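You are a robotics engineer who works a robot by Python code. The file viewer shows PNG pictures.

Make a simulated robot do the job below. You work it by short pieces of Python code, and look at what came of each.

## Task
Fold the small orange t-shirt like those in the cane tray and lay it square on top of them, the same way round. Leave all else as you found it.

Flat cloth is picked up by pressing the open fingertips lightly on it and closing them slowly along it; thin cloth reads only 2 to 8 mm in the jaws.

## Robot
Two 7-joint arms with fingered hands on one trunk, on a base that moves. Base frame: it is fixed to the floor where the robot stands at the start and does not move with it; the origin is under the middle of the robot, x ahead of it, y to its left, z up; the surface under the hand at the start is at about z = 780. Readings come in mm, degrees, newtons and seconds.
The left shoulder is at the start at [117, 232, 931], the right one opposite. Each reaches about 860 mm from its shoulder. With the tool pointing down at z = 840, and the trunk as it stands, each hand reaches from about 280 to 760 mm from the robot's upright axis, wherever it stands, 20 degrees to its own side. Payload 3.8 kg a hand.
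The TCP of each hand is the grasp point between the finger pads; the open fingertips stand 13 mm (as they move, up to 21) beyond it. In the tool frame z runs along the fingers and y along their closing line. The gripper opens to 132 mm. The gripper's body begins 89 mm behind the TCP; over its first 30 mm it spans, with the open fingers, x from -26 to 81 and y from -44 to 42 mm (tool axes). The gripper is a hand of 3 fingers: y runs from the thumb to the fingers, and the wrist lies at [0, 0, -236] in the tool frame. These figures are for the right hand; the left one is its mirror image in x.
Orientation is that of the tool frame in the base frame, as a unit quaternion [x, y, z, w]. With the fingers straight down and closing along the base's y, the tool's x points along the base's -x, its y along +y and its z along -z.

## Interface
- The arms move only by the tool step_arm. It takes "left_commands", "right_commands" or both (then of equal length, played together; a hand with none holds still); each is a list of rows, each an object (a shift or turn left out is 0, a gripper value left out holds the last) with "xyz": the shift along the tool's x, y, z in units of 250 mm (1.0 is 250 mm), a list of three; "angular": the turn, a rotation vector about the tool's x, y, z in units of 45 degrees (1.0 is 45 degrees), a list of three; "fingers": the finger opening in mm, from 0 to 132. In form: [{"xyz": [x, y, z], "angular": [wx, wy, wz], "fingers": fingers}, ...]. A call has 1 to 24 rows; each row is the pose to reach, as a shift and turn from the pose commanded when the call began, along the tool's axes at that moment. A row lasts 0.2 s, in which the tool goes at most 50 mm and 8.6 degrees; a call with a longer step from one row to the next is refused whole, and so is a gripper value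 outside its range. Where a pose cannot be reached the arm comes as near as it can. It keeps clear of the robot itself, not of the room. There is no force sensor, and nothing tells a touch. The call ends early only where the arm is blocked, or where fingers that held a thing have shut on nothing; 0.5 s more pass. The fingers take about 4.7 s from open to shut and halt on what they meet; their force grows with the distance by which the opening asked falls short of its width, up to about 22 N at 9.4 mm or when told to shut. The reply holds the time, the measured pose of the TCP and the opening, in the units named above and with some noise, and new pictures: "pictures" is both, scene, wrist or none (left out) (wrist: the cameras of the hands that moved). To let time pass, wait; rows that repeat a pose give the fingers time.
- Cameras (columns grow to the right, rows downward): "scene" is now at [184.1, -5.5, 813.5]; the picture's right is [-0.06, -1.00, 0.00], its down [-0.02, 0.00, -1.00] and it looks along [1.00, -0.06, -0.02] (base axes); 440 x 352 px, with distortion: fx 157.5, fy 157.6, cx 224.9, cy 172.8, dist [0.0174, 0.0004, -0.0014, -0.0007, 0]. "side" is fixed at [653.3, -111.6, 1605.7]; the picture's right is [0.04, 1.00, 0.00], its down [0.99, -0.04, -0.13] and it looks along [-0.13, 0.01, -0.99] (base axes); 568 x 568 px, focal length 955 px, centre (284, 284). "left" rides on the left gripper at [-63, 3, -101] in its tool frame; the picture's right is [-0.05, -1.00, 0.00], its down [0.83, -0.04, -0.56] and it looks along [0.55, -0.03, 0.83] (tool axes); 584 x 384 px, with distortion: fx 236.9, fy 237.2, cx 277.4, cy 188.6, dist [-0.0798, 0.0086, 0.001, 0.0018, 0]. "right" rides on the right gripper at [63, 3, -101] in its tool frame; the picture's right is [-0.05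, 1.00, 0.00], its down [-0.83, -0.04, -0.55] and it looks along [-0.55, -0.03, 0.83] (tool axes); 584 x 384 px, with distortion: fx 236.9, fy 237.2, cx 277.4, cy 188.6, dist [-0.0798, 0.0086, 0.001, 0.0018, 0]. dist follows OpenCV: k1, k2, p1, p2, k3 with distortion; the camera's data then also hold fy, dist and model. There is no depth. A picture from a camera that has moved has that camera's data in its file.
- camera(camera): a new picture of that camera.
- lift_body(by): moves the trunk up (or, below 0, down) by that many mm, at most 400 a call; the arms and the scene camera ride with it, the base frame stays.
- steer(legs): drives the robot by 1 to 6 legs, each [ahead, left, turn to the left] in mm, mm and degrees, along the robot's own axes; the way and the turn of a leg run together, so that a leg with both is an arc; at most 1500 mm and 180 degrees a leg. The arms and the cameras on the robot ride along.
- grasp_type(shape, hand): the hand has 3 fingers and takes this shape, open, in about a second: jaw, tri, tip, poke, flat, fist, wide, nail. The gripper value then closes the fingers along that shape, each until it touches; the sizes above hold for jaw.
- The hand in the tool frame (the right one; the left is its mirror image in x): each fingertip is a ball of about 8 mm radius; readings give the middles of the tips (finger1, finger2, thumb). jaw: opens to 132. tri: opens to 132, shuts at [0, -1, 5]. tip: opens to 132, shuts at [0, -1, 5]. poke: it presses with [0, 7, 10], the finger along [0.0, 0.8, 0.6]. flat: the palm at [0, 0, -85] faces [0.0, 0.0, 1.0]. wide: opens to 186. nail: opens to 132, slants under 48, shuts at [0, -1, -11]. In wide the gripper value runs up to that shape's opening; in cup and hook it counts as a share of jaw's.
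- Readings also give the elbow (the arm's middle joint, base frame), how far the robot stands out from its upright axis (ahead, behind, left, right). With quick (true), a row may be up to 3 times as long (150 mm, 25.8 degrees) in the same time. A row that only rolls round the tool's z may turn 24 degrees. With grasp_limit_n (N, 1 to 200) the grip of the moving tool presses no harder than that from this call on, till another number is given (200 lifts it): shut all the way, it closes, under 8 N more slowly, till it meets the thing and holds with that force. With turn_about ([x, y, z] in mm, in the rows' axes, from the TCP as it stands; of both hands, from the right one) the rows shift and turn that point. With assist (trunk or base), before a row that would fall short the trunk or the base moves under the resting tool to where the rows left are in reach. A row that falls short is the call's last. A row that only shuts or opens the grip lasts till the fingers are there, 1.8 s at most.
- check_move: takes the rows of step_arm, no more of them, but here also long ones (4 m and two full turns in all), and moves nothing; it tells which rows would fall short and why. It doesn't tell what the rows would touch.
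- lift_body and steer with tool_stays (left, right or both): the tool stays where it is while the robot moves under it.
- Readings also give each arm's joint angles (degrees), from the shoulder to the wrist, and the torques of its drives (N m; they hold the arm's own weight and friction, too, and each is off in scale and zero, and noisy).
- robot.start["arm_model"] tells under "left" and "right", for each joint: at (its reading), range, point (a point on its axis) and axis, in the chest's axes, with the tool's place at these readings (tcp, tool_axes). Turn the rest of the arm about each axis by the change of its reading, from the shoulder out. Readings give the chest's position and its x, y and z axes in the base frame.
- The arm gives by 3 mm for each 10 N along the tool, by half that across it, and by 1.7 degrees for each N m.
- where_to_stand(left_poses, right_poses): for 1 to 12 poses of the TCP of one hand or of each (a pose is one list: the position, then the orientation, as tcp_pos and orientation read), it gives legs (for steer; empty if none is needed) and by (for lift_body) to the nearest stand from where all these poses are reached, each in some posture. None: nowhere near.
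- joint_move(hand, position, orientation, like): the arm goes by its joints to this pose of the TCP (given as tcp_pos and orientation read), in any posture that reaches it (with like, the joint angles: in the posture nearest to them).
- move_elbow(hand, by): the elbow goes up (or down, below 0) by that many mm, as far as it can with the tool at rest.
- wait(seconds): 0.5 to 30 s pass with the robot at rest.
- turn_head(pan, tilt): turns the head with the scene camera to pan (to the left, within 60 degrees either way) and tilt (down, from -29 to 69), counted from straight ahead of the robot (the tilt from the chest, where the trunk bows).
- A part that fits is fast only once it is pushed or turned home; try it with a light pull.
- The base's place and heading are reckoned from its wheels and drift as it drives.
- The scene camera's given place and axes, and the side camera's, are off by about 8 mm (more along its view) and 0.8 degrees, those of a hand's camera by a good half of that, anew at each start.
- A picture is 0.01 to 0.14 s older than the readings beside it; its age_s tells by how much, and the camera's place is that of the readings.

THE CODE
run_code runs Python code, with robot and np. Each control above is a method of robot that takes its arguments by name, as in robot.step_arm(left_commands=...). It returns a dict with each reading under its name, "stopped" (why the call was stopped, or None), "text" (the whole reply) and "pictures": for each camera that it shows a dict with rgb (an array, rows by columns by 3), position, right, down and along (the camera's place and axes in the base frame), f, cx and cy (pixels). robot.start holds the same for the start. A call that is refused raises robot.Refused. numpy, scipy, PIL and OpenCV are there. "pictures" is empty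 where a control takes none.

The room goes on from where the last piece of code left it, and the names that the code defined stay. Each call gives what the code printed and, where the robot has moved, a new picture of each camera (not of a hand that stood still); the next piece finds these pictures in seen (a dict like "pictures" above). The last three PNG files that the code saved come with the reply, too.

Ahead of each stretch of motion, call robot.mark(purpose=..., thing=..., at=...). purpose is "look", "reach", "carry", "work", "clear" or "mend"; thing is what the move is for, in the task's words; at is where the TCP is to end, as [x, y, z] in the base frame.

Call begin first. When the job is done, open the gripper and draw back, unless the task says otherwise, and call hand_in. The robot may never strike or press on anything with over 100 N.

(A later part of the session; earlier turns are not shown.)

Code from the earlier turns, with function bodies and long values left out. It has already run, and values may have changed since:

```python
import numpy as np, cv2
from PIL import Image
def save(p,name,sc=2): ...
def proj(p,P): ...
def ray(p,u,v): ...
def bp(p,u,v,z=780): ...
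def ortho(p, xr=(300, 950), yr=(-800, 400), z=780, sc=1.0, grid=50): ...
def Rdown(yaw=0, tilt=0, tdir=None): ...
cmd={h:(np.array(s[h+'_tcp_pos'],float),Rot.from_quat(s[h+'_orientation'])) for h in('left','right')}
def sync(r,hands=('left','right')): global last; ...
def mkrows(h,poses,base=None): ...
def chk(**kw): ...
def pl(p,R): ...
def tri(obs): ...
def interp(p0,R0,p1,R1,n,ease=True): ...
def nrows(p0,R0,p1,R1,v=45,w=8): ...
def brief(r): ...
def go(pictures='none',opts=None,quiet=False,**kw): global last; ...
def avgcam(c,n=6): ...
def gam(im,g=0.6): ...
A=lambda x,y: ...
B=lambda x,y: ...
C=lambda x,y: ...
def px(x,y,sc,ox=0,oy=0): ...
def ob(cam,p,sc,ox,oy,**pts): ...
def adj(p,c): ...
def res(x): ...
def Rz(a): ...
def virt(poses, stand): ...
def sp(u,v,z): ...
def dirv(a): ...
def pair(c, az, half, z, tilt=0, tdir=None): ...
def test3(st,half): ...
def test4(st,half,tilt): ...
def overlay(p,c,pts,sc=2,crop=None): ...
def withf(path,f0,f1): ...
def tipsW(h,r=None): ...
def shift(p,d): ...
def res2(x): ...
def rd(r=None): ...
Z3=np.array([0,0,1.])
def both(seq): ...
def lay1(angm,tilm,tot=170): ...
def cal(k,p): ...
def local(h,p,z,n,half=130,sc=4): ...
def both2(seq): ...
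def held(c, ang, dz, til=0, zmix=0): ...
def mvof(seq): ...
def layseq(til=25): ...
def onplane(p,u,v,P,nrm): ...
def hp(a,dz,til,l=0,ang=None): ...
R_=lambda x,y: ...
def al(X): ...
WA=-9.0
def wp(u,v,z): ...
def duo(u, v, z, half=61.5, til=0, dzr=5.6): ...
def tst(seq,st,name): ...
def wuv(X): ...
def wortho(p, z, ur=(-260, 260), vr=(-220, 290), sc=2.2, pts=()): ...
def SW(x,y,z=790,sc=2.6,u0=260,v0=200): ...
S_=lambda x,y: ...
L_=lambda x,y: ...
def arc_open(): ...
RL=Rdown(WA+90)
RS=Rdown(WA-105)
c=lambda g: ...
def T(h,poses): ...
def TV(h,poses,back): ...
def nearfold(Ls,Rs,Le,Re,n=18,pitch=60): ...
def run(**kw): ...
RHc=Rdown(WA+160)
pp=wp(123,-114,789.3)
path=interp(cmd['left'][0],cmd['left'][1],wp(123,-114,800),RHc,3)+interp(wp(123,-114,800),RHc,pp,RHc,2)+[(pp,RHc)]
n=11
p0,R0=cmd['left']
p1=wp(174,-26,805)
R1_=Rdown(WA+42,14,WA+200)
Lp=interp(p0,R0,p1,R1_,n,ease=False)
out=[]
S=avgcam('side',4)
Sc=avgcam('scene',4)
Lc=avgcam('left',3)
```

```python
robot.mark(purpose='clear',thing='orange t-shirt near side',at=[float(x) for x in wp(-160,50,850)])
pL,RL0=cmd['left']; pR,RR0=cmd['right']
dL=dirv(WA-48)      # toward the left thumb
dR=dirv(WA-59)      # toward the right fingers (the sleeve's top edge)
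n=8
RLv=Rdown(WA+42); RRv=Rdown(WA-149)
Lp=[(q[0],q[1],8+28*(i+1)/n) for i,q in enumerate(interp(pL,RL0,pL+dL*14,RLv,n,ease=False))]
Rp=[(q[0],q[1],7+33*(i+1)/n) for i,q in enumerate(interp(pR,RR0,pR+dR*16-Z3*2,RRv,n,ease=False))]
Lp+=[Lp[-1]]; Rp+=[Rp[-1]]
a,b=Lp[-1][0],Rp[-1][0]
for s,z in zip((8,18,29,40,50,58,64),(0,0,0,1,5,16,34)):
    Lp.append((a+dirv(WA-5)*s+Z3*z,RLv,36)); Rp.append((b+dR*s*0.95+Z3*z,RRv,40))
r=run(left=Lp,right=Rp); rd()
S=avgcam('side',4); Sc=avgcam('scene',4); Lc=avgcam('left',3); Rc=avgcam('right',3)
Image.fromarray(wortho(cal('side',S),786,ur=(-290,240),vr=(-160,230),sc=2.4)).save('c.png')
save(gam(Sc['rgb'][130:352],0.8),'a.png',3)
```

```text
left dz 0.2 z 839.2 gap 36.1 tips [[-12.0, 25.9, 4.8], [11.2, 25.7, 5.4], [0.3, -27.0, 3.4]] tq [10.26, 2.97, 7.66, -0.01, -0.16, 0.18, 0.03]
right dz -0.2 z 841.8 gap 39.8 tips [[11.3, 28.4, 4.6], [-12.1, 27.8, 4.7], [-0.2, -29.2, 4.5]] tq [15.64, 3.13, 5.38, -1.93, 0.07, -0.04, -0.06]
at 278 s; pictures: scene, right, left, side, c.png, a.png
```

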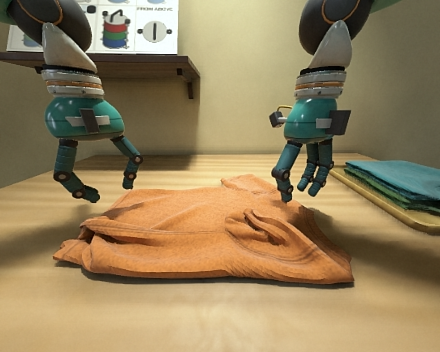

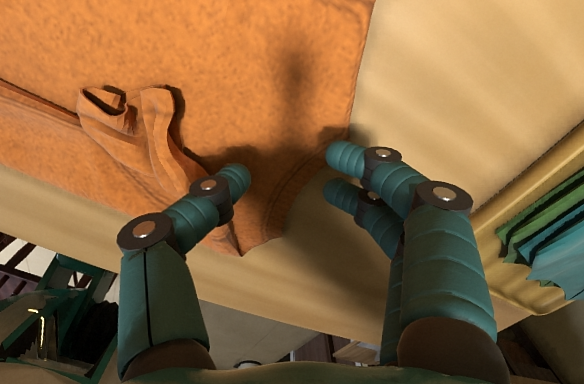

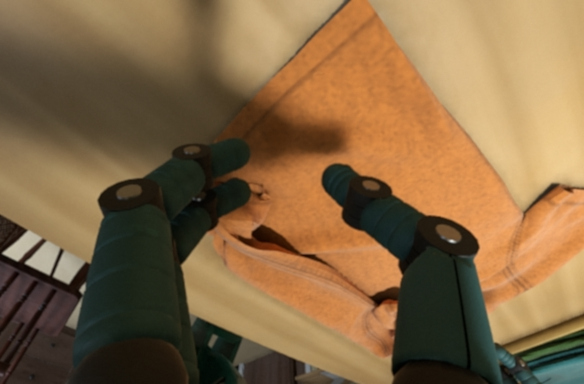

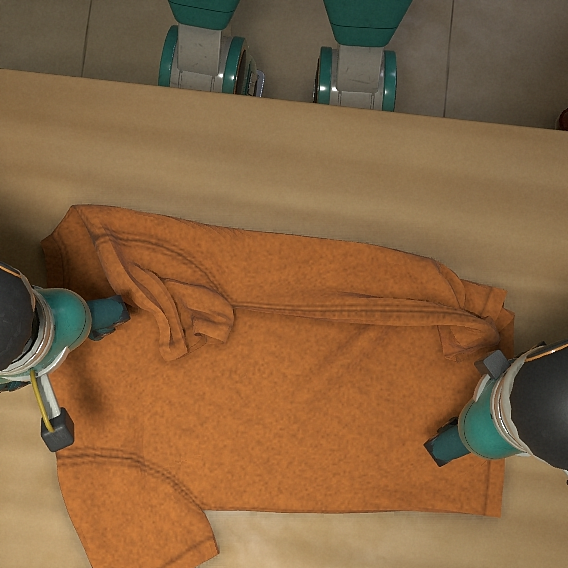

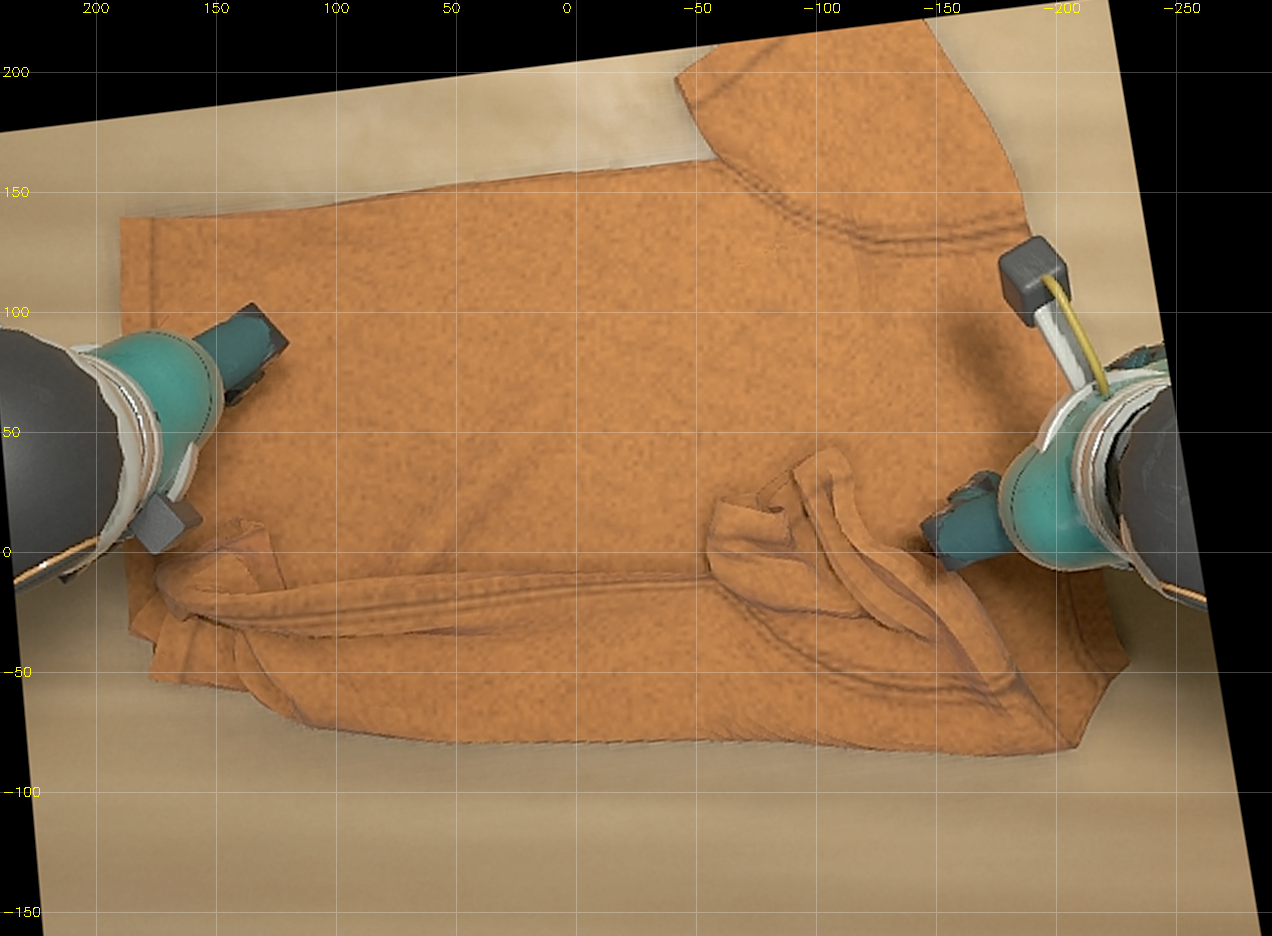

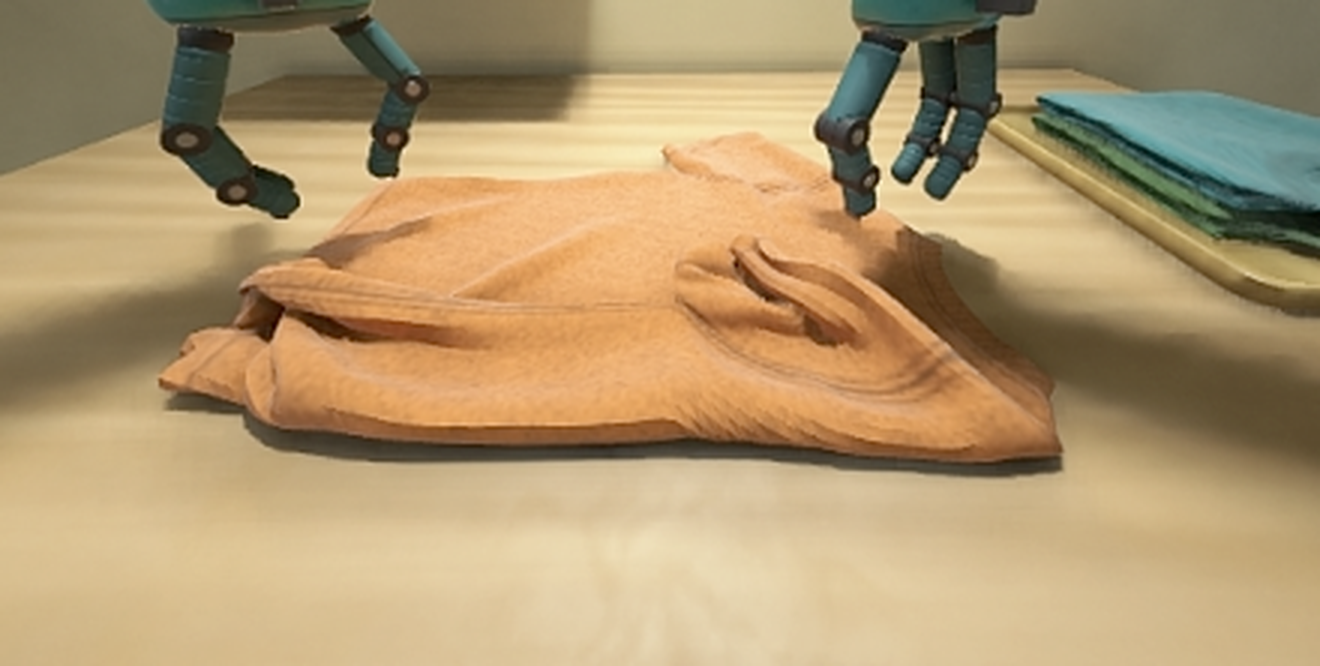

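```python
S=avgcam('side',12); Sc=avgcam('scene',12); Lc=avgcam('left',10); Rc=avgcam('right',10)
Sq=cal('side',S)
a=wortho(Sq,795,ur=(80,210),vr=(-90,40),sc=5); b=wortho(Sq,797,ur=(-170,-40),vr=(-60,70),sc=5)
Image.fromarray(np.hstack([a,b])).save('a.png')
a=gam(Lc['rgb'][150:310,170:370],0.7)[::-1,::-1]; b=gam(Rc['rgb'][60:220,50:250],0.75)[::-1,::-1]
save(np.ascontiguousarray(np.hstack([a,b])),'b.png',4)
a=gam(Sc['rgb'][200:290,40:160],0.85); b=gam(Sc['rgb'][195:285,210:330],0.85)
save(np.hstack([a,b]),'c.png',6)
print(tri([(Sq,176,356),(cal('scene',Sc),249,210),(cal('right',Rc),158,89)]))
```

```text
(array([ 603., -203.,  800.]), [[-0.9, -0.5], [-1.6, -0.5], [3.7, 2.3]])
at 278 s; pictures: a.png, b.png, c.png
```

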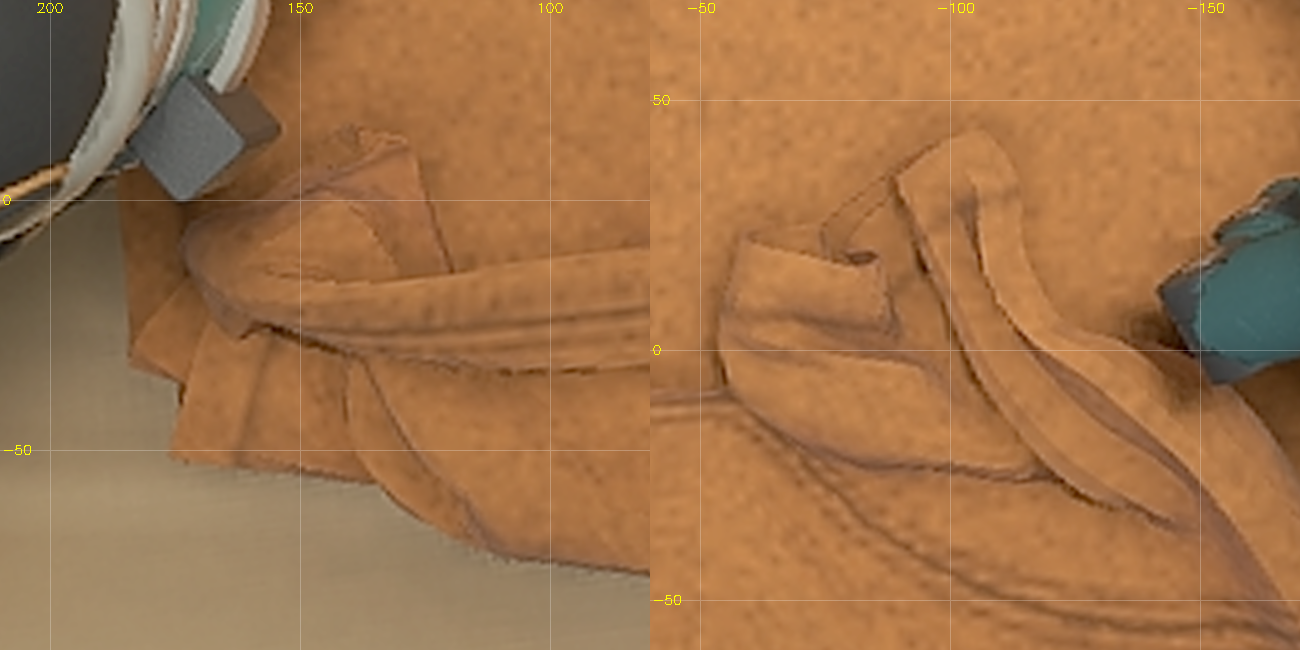

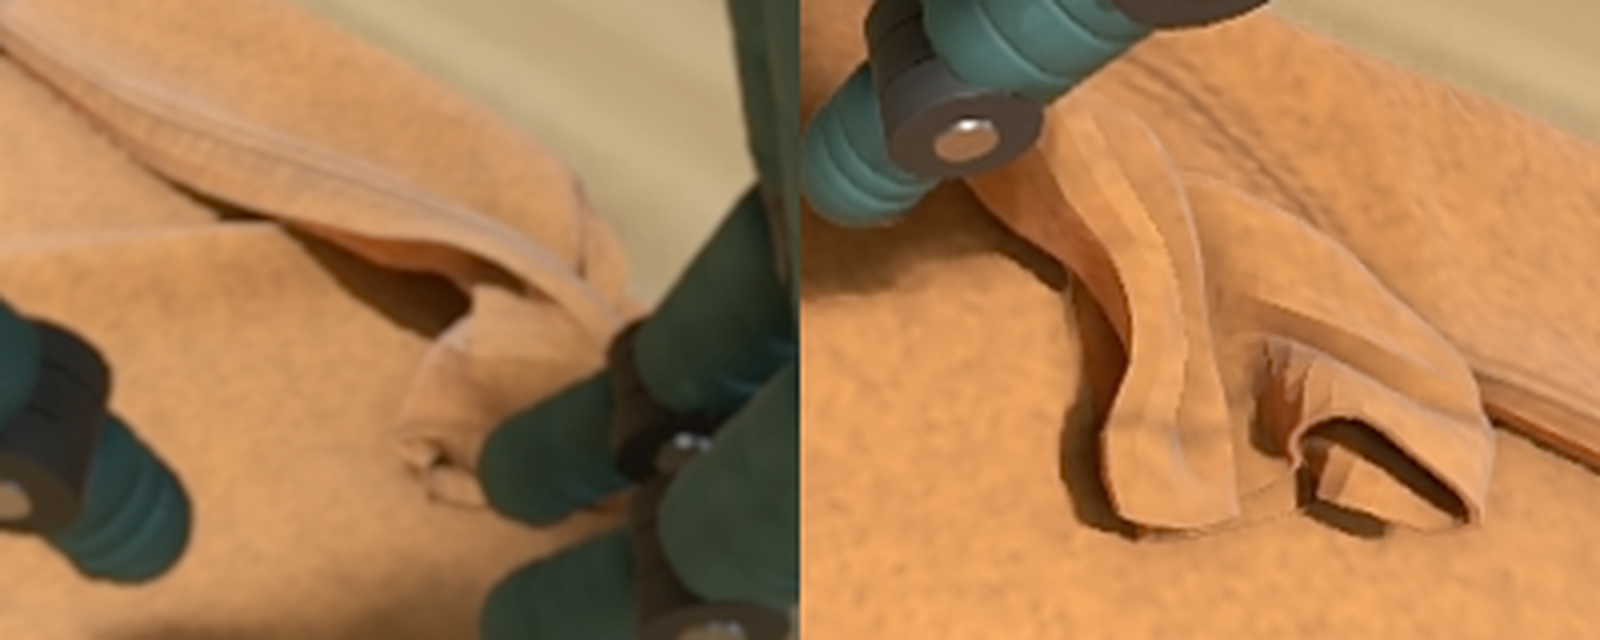

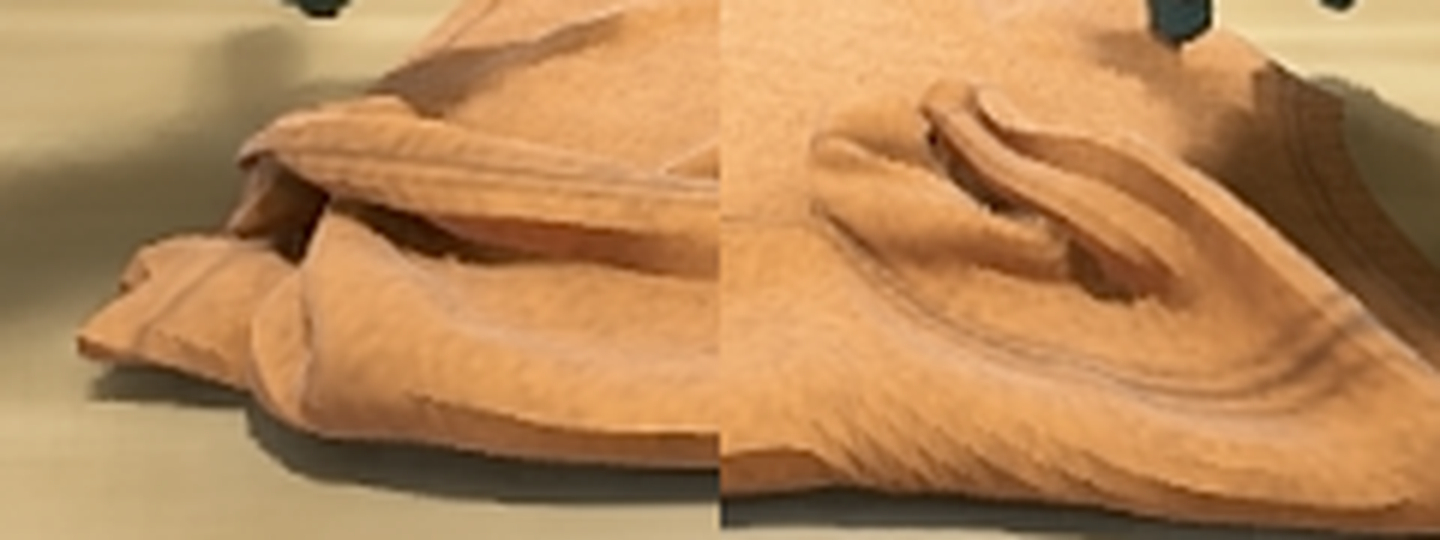

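```python
Scq=cal('scene',Sc); Rq=cal('right',Rc); Lq=cal('left',Lc)
def sp(u,v,z): return tuple(proj(Sq,wp(u,v,z)))
for name,s,sc in [('corner tip',(173,-10,795),(80.5,226)),('roll near edge',(150,-28,795),(97,232)),('Z corner',(176,-52,795),(53,257.5)),('ridge top',(140,-32,795),(95,234))]:
    X,e=tri([(Sq,*sp(*s)),(Scq,*sc)]); print(name,wuv(X),e)
def rp(x,y): return (50+(1600-x)/4,60+(640-y)/4)
for name,s,rr in [('roll corner in',(-89,35,797),(1238,515)),('roll corner out',(-107,44,797),(1110,500)),('lower corner',(-58,24,797),(1478,522)),('lower lump in',(-85,18,797),(1298,435)),('valley',(-74,24,797),(1300,510))]:
    X,e=tri([(Sq,*sp(*s)),(Rq,*rp(*rr))]); print(name,wuv(X),e)
```

```text
corner tip [172. -10. 805.] [[1.1, -0.8], [1.1, -0.2]]
roll near edge [144. -24. 803.] [[-5.3, 3.2], [-4.5, 0.9]]
Z corner [178. -53. 789.] [[0.3, -0.3], [0.5, -0.1]]
ridge top [137. -30. 806.] [[-1.5, 0.9], [-1.2, 0.3]]
roll corner in [-89.  35. 805.] [[-0.1, -0.2], [-0.1, -0.3]]
roll corner out [-107.   43.  807.] [[-0.8, -1.2], [-0.7, -2.0]]
lower corner [-57.  24. 813.] [[-0.5, -1.0], [-0.6, -1.7]]
lower lump in [-83.  19. 808.] [[0.4, 0.7], [0.5, 1.0]]
valley [-74.  24. 794.] [[0.2, 0.4], [0.2, 0.7]]
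at 278 s; pictures: none, as the robot has not moved
```

```python
robot.mark(purpose='mend',thing='orange t-shirt near sleeve and hem corner',at=[float(x) for x in wp(163,-15,801)])
RRs=Rdown(WA-162); d=dirv(WA-72); g=66
th0=wp(-81,27,0); c0=th0+d*(g+17)/2
n=8
Rp=interp(cmd['right'][0],cmd['right'][1],c0+Z3*828,RRs,n)
Rp=withf(Rp,42,g)
Lp=withf(interp(cmd['left'][0],cmd['left'][1],wp(163,-15,828),RL,n),36,34)
r=run(left=Lp,right=Rp)
Lc=avgcam('left',4); Rc=avgcam('right',4)
a=wortho(cal('left',Lc),803,ur=(90,230),vr=(-80,60),sc=5,pts=tipsW('left')); b=wortho(cal('right',Rc),803,ur=(-190,-40),vr=(-50,90),sc=5,pts=tipsW('right'))
Image.fromarray(np.hstack([a,b])).save('a.png')
save(np.vstack([gam(Lc['rgb'],0.7),gam(Rc['rgb'],0.7)]),'b.png',2)
```

```text
at 280 s; pictures: scene, right, left, side, a.png, b.png
```

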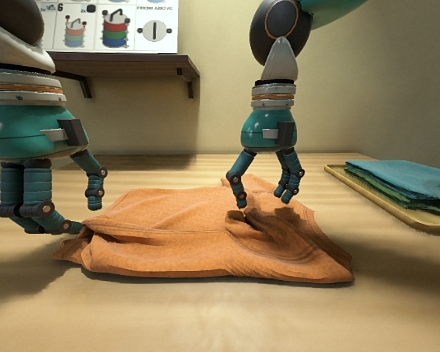

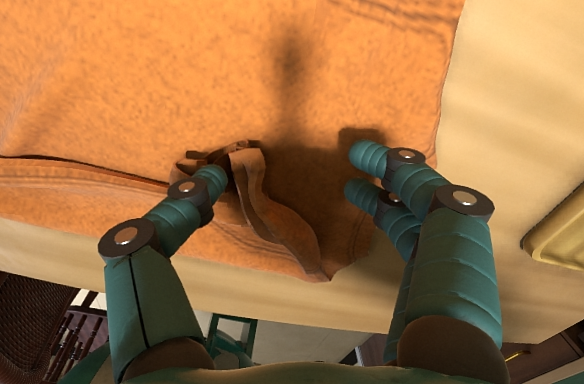

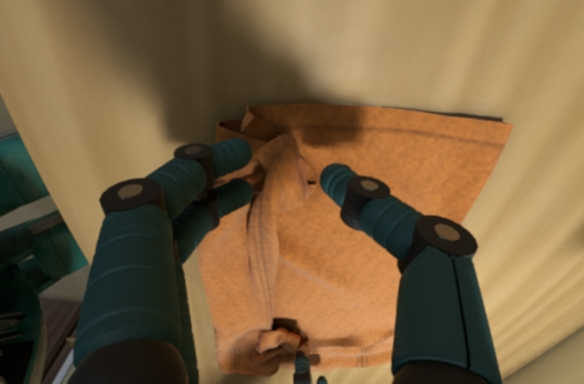

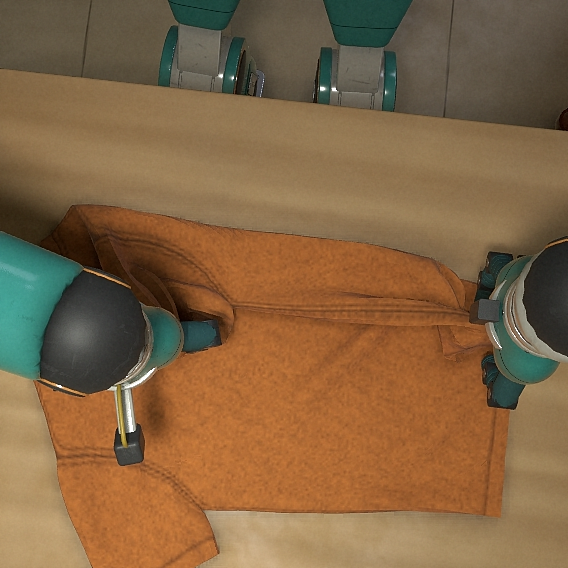

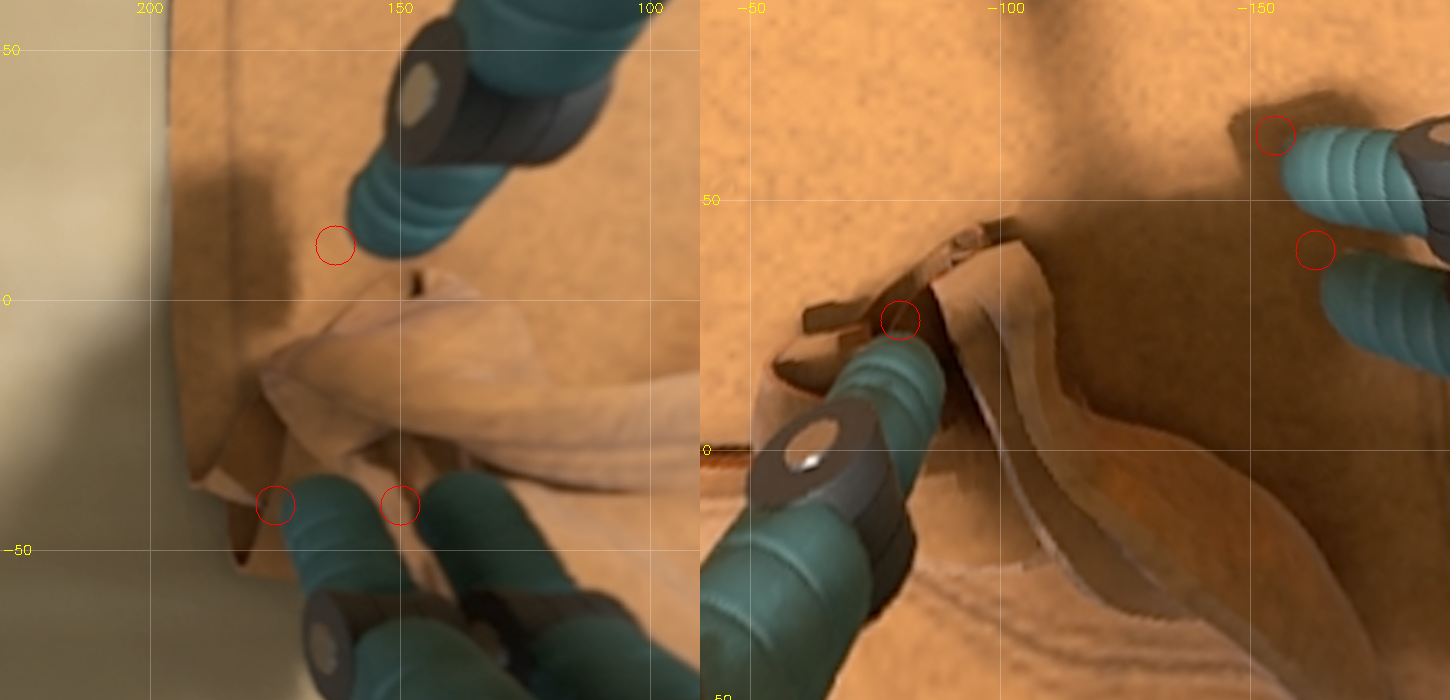

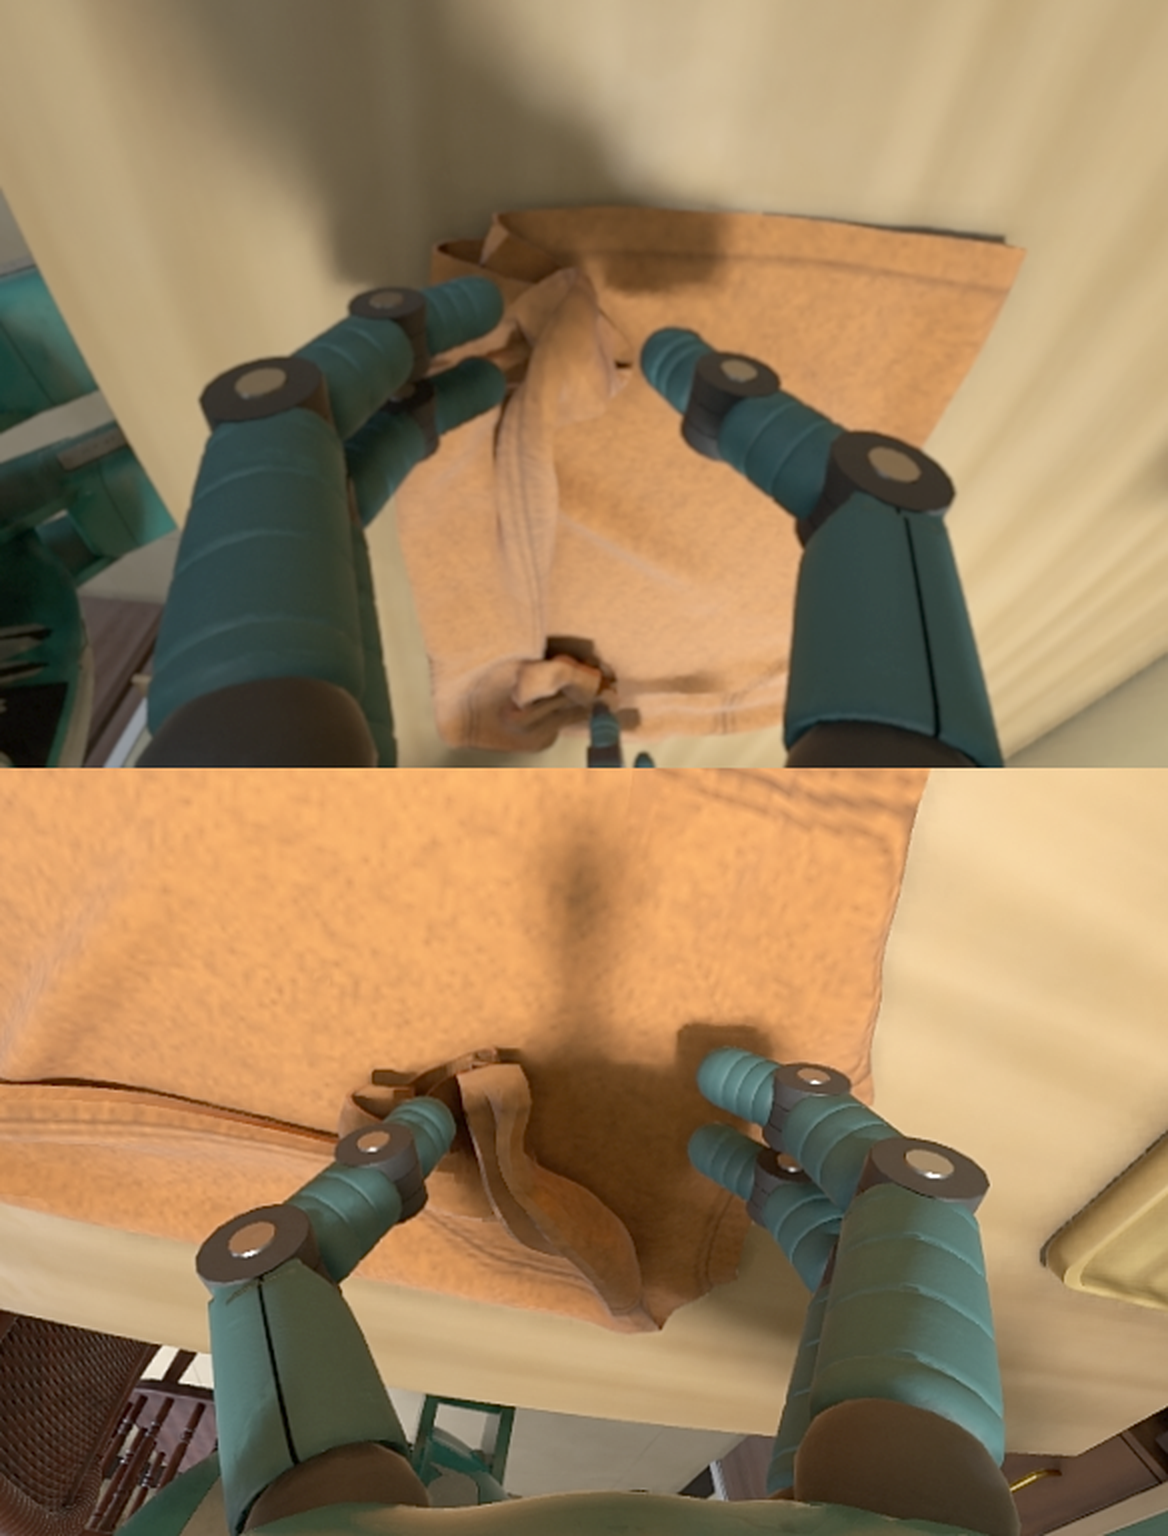

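```python
pp=wp(166,-15,801)
cz=c0+Z3*801
Lp=withf(interp(cmd['left'][0],RL,pp,RL,4),34,34)+[(pp,RL,f) for f in list(np.linspace(30,0,8))+[0,0,0]]
Rp=withf(interp(cmd['right'][0],RRs,cz,RRs,4),g,g)
ce=cz+dirv(WA-66)*52
Rp+=withf(interp(cz,RRs,ce,RRs,8),g,g)+[(ce+dirv(WA-66)*s+Z3*z,RRs,g) for s,z in((4,8),(7,22),(9,40))]
r=run(left=Lp,right=Rp); rd()
S=avgcam('side',4); Sc=avgcam('scene',4); Lc=avgcam('left',3); Rc=avgcam('right',3)
Image.fromarray(wortho(cal('side',S),786,ur=(-290,240),vr=(-160,230),sc=2.4)).save('c.png')
save(gam(Sc['rgb'][130:352],0.8),'a.png',3)
save(np.vstack([gam(Lc['rgb'],0.7),gam(Rc['rgb'],0.7)]),'b.png',2)
```

```text
left dz 0.5 z 801.5 gap 5.6 tips [[-12.0, 7.8, 3.0], [11.1, 6.4, 4.4], [0.2, -4.6, 1.5]] tq [9.51, 2.39, 6.67, 0.1, -0.17, 0.04, 0.01]
right dz -0.3 z 840.7 gap 65.2 tips [[11.9, 40.0, 5.2], [-12.3, 40.5, 5.5], [0.2, -42.2, 3.5]] tq [15.58, 2.56, 5.26, -2.24, 0.03, -0.05, -0.03]
at 283 s; pictures: scene, right, left, side, c.png, a.png, b.png
```

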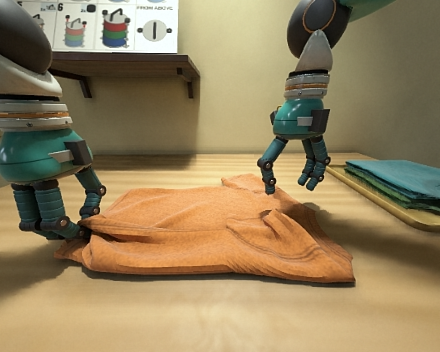

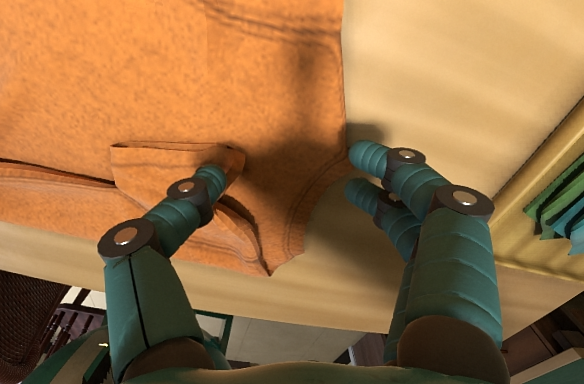

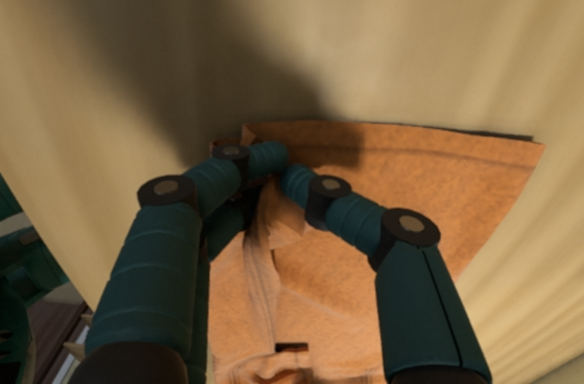

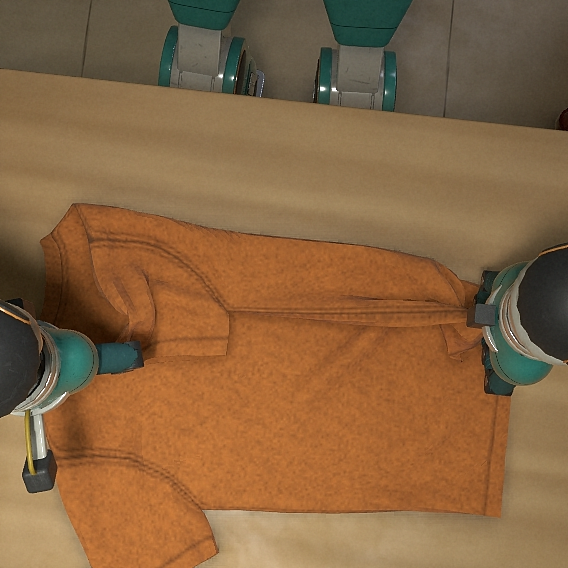

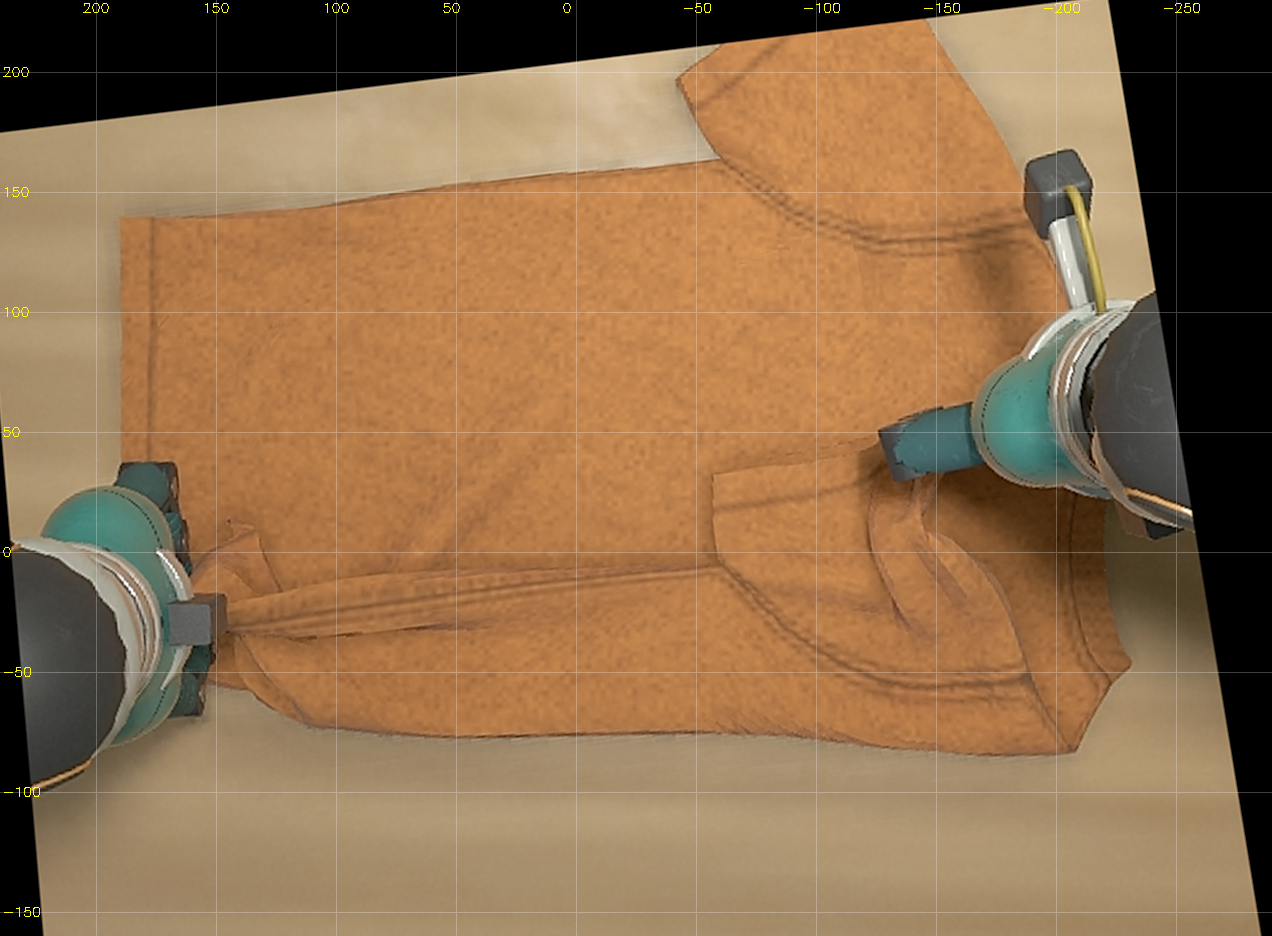

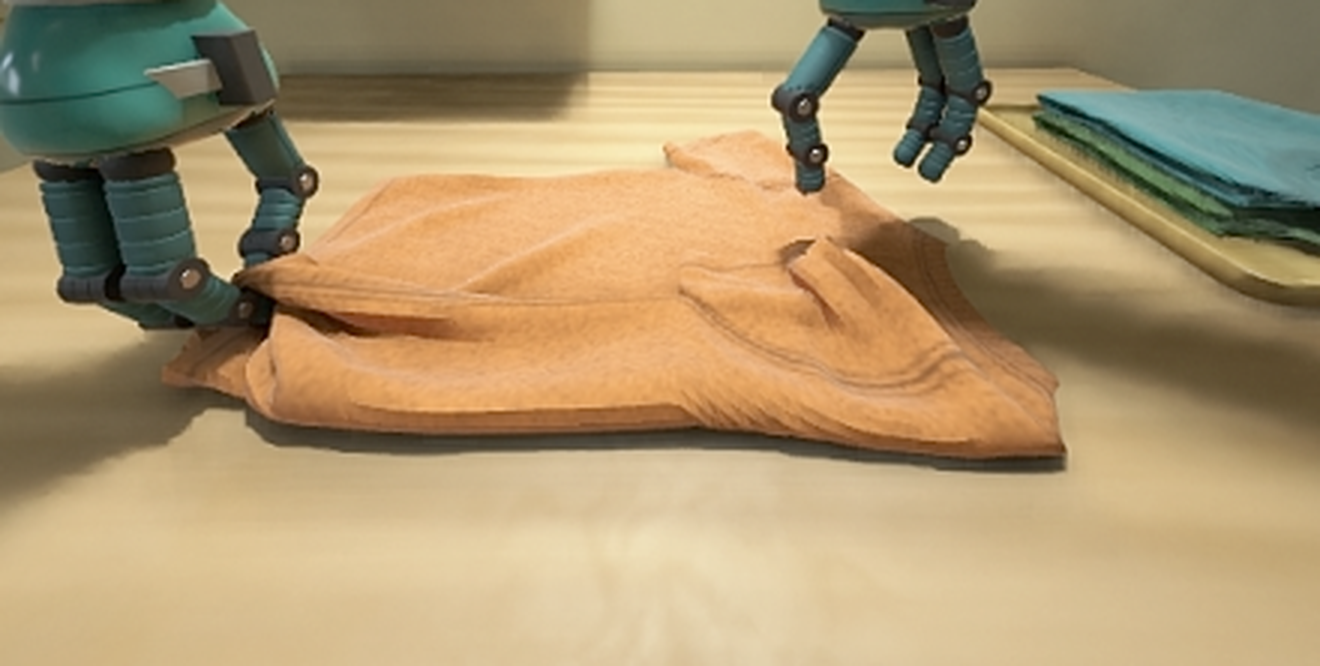

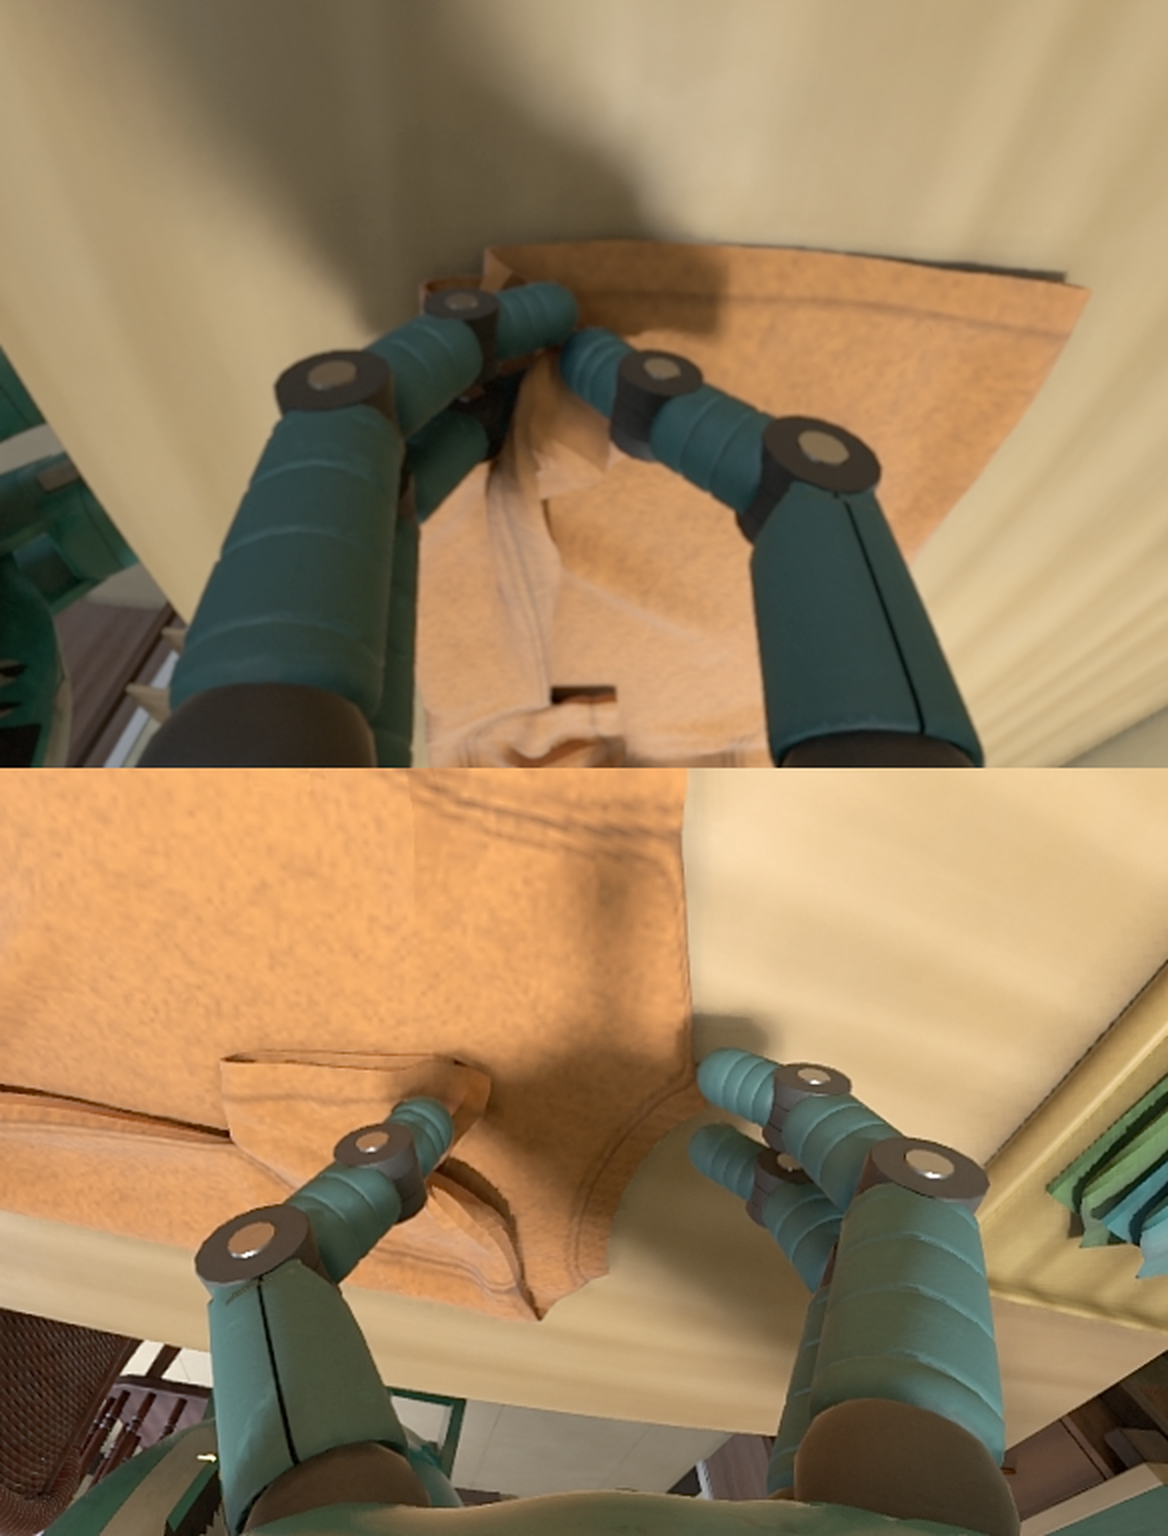

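```python
robot.mark(purpose='mend',thing='orange t-shirt near hem corner',at=[float(x) for x in wp(180,-75,860)])
n=9
p0=cmd['left'][0]; p1=wp(180,-72,860); RLa=Rdown(WA+90,12,WA+180)
Lp=interp(p0,RL,p1,RLa,n)
Lp=[(np.array([q[0][0],q[0][1],p0[2]+(860-p0[2])*np.sin(np.pi/2*(i+1)/n)]),q[1],0) for i,q in enumerate(Lp)]
Rp=withf(interp(cmd['right'][0],cmd['right'][1],wp(-119,203,822),RS,n),64,40)
r=run(left=Lp,right=Rp); rd()
S=avgcam('side',4); Sc=avgcam('scene',4); Lc=avgcam('left',3); Rc=avgcam('right',3)
Image.fromarray(wortho(cal('right',Rc),783,ur=(-230,-10),vr=(90,290),sc=4,pts=tipsW('right'))).save('c.png')
save(gam(Sc['rgb'][130:352],0.8),'a.png',3)
save(gam(Lc['rgb'],0.7),'b.png',2)
```

```text
left dz 1.1 z 861.1 gap 5.3 tips [[-12.0, 7.8, 3.0], [11.1, 6.4, 4.4], [0.2, -4.6, 1.5]] tq [8.39, 0.35, 6.5, -0.04, 0.06, 0.12, -0.07]
right dz 0.0 z 822.0 gap 40.3 tips [[12.4, 27.6, 5.6], [-12.5, 27.8, 4.9], [0.3, -28.5, 4.5]] tq [19.94, 5.24, 4.15, -2.2, -0.09, 0.15, 0.02]
at 286 s; pictures: scene, right, left, side, c.png, a.png, b.png
```

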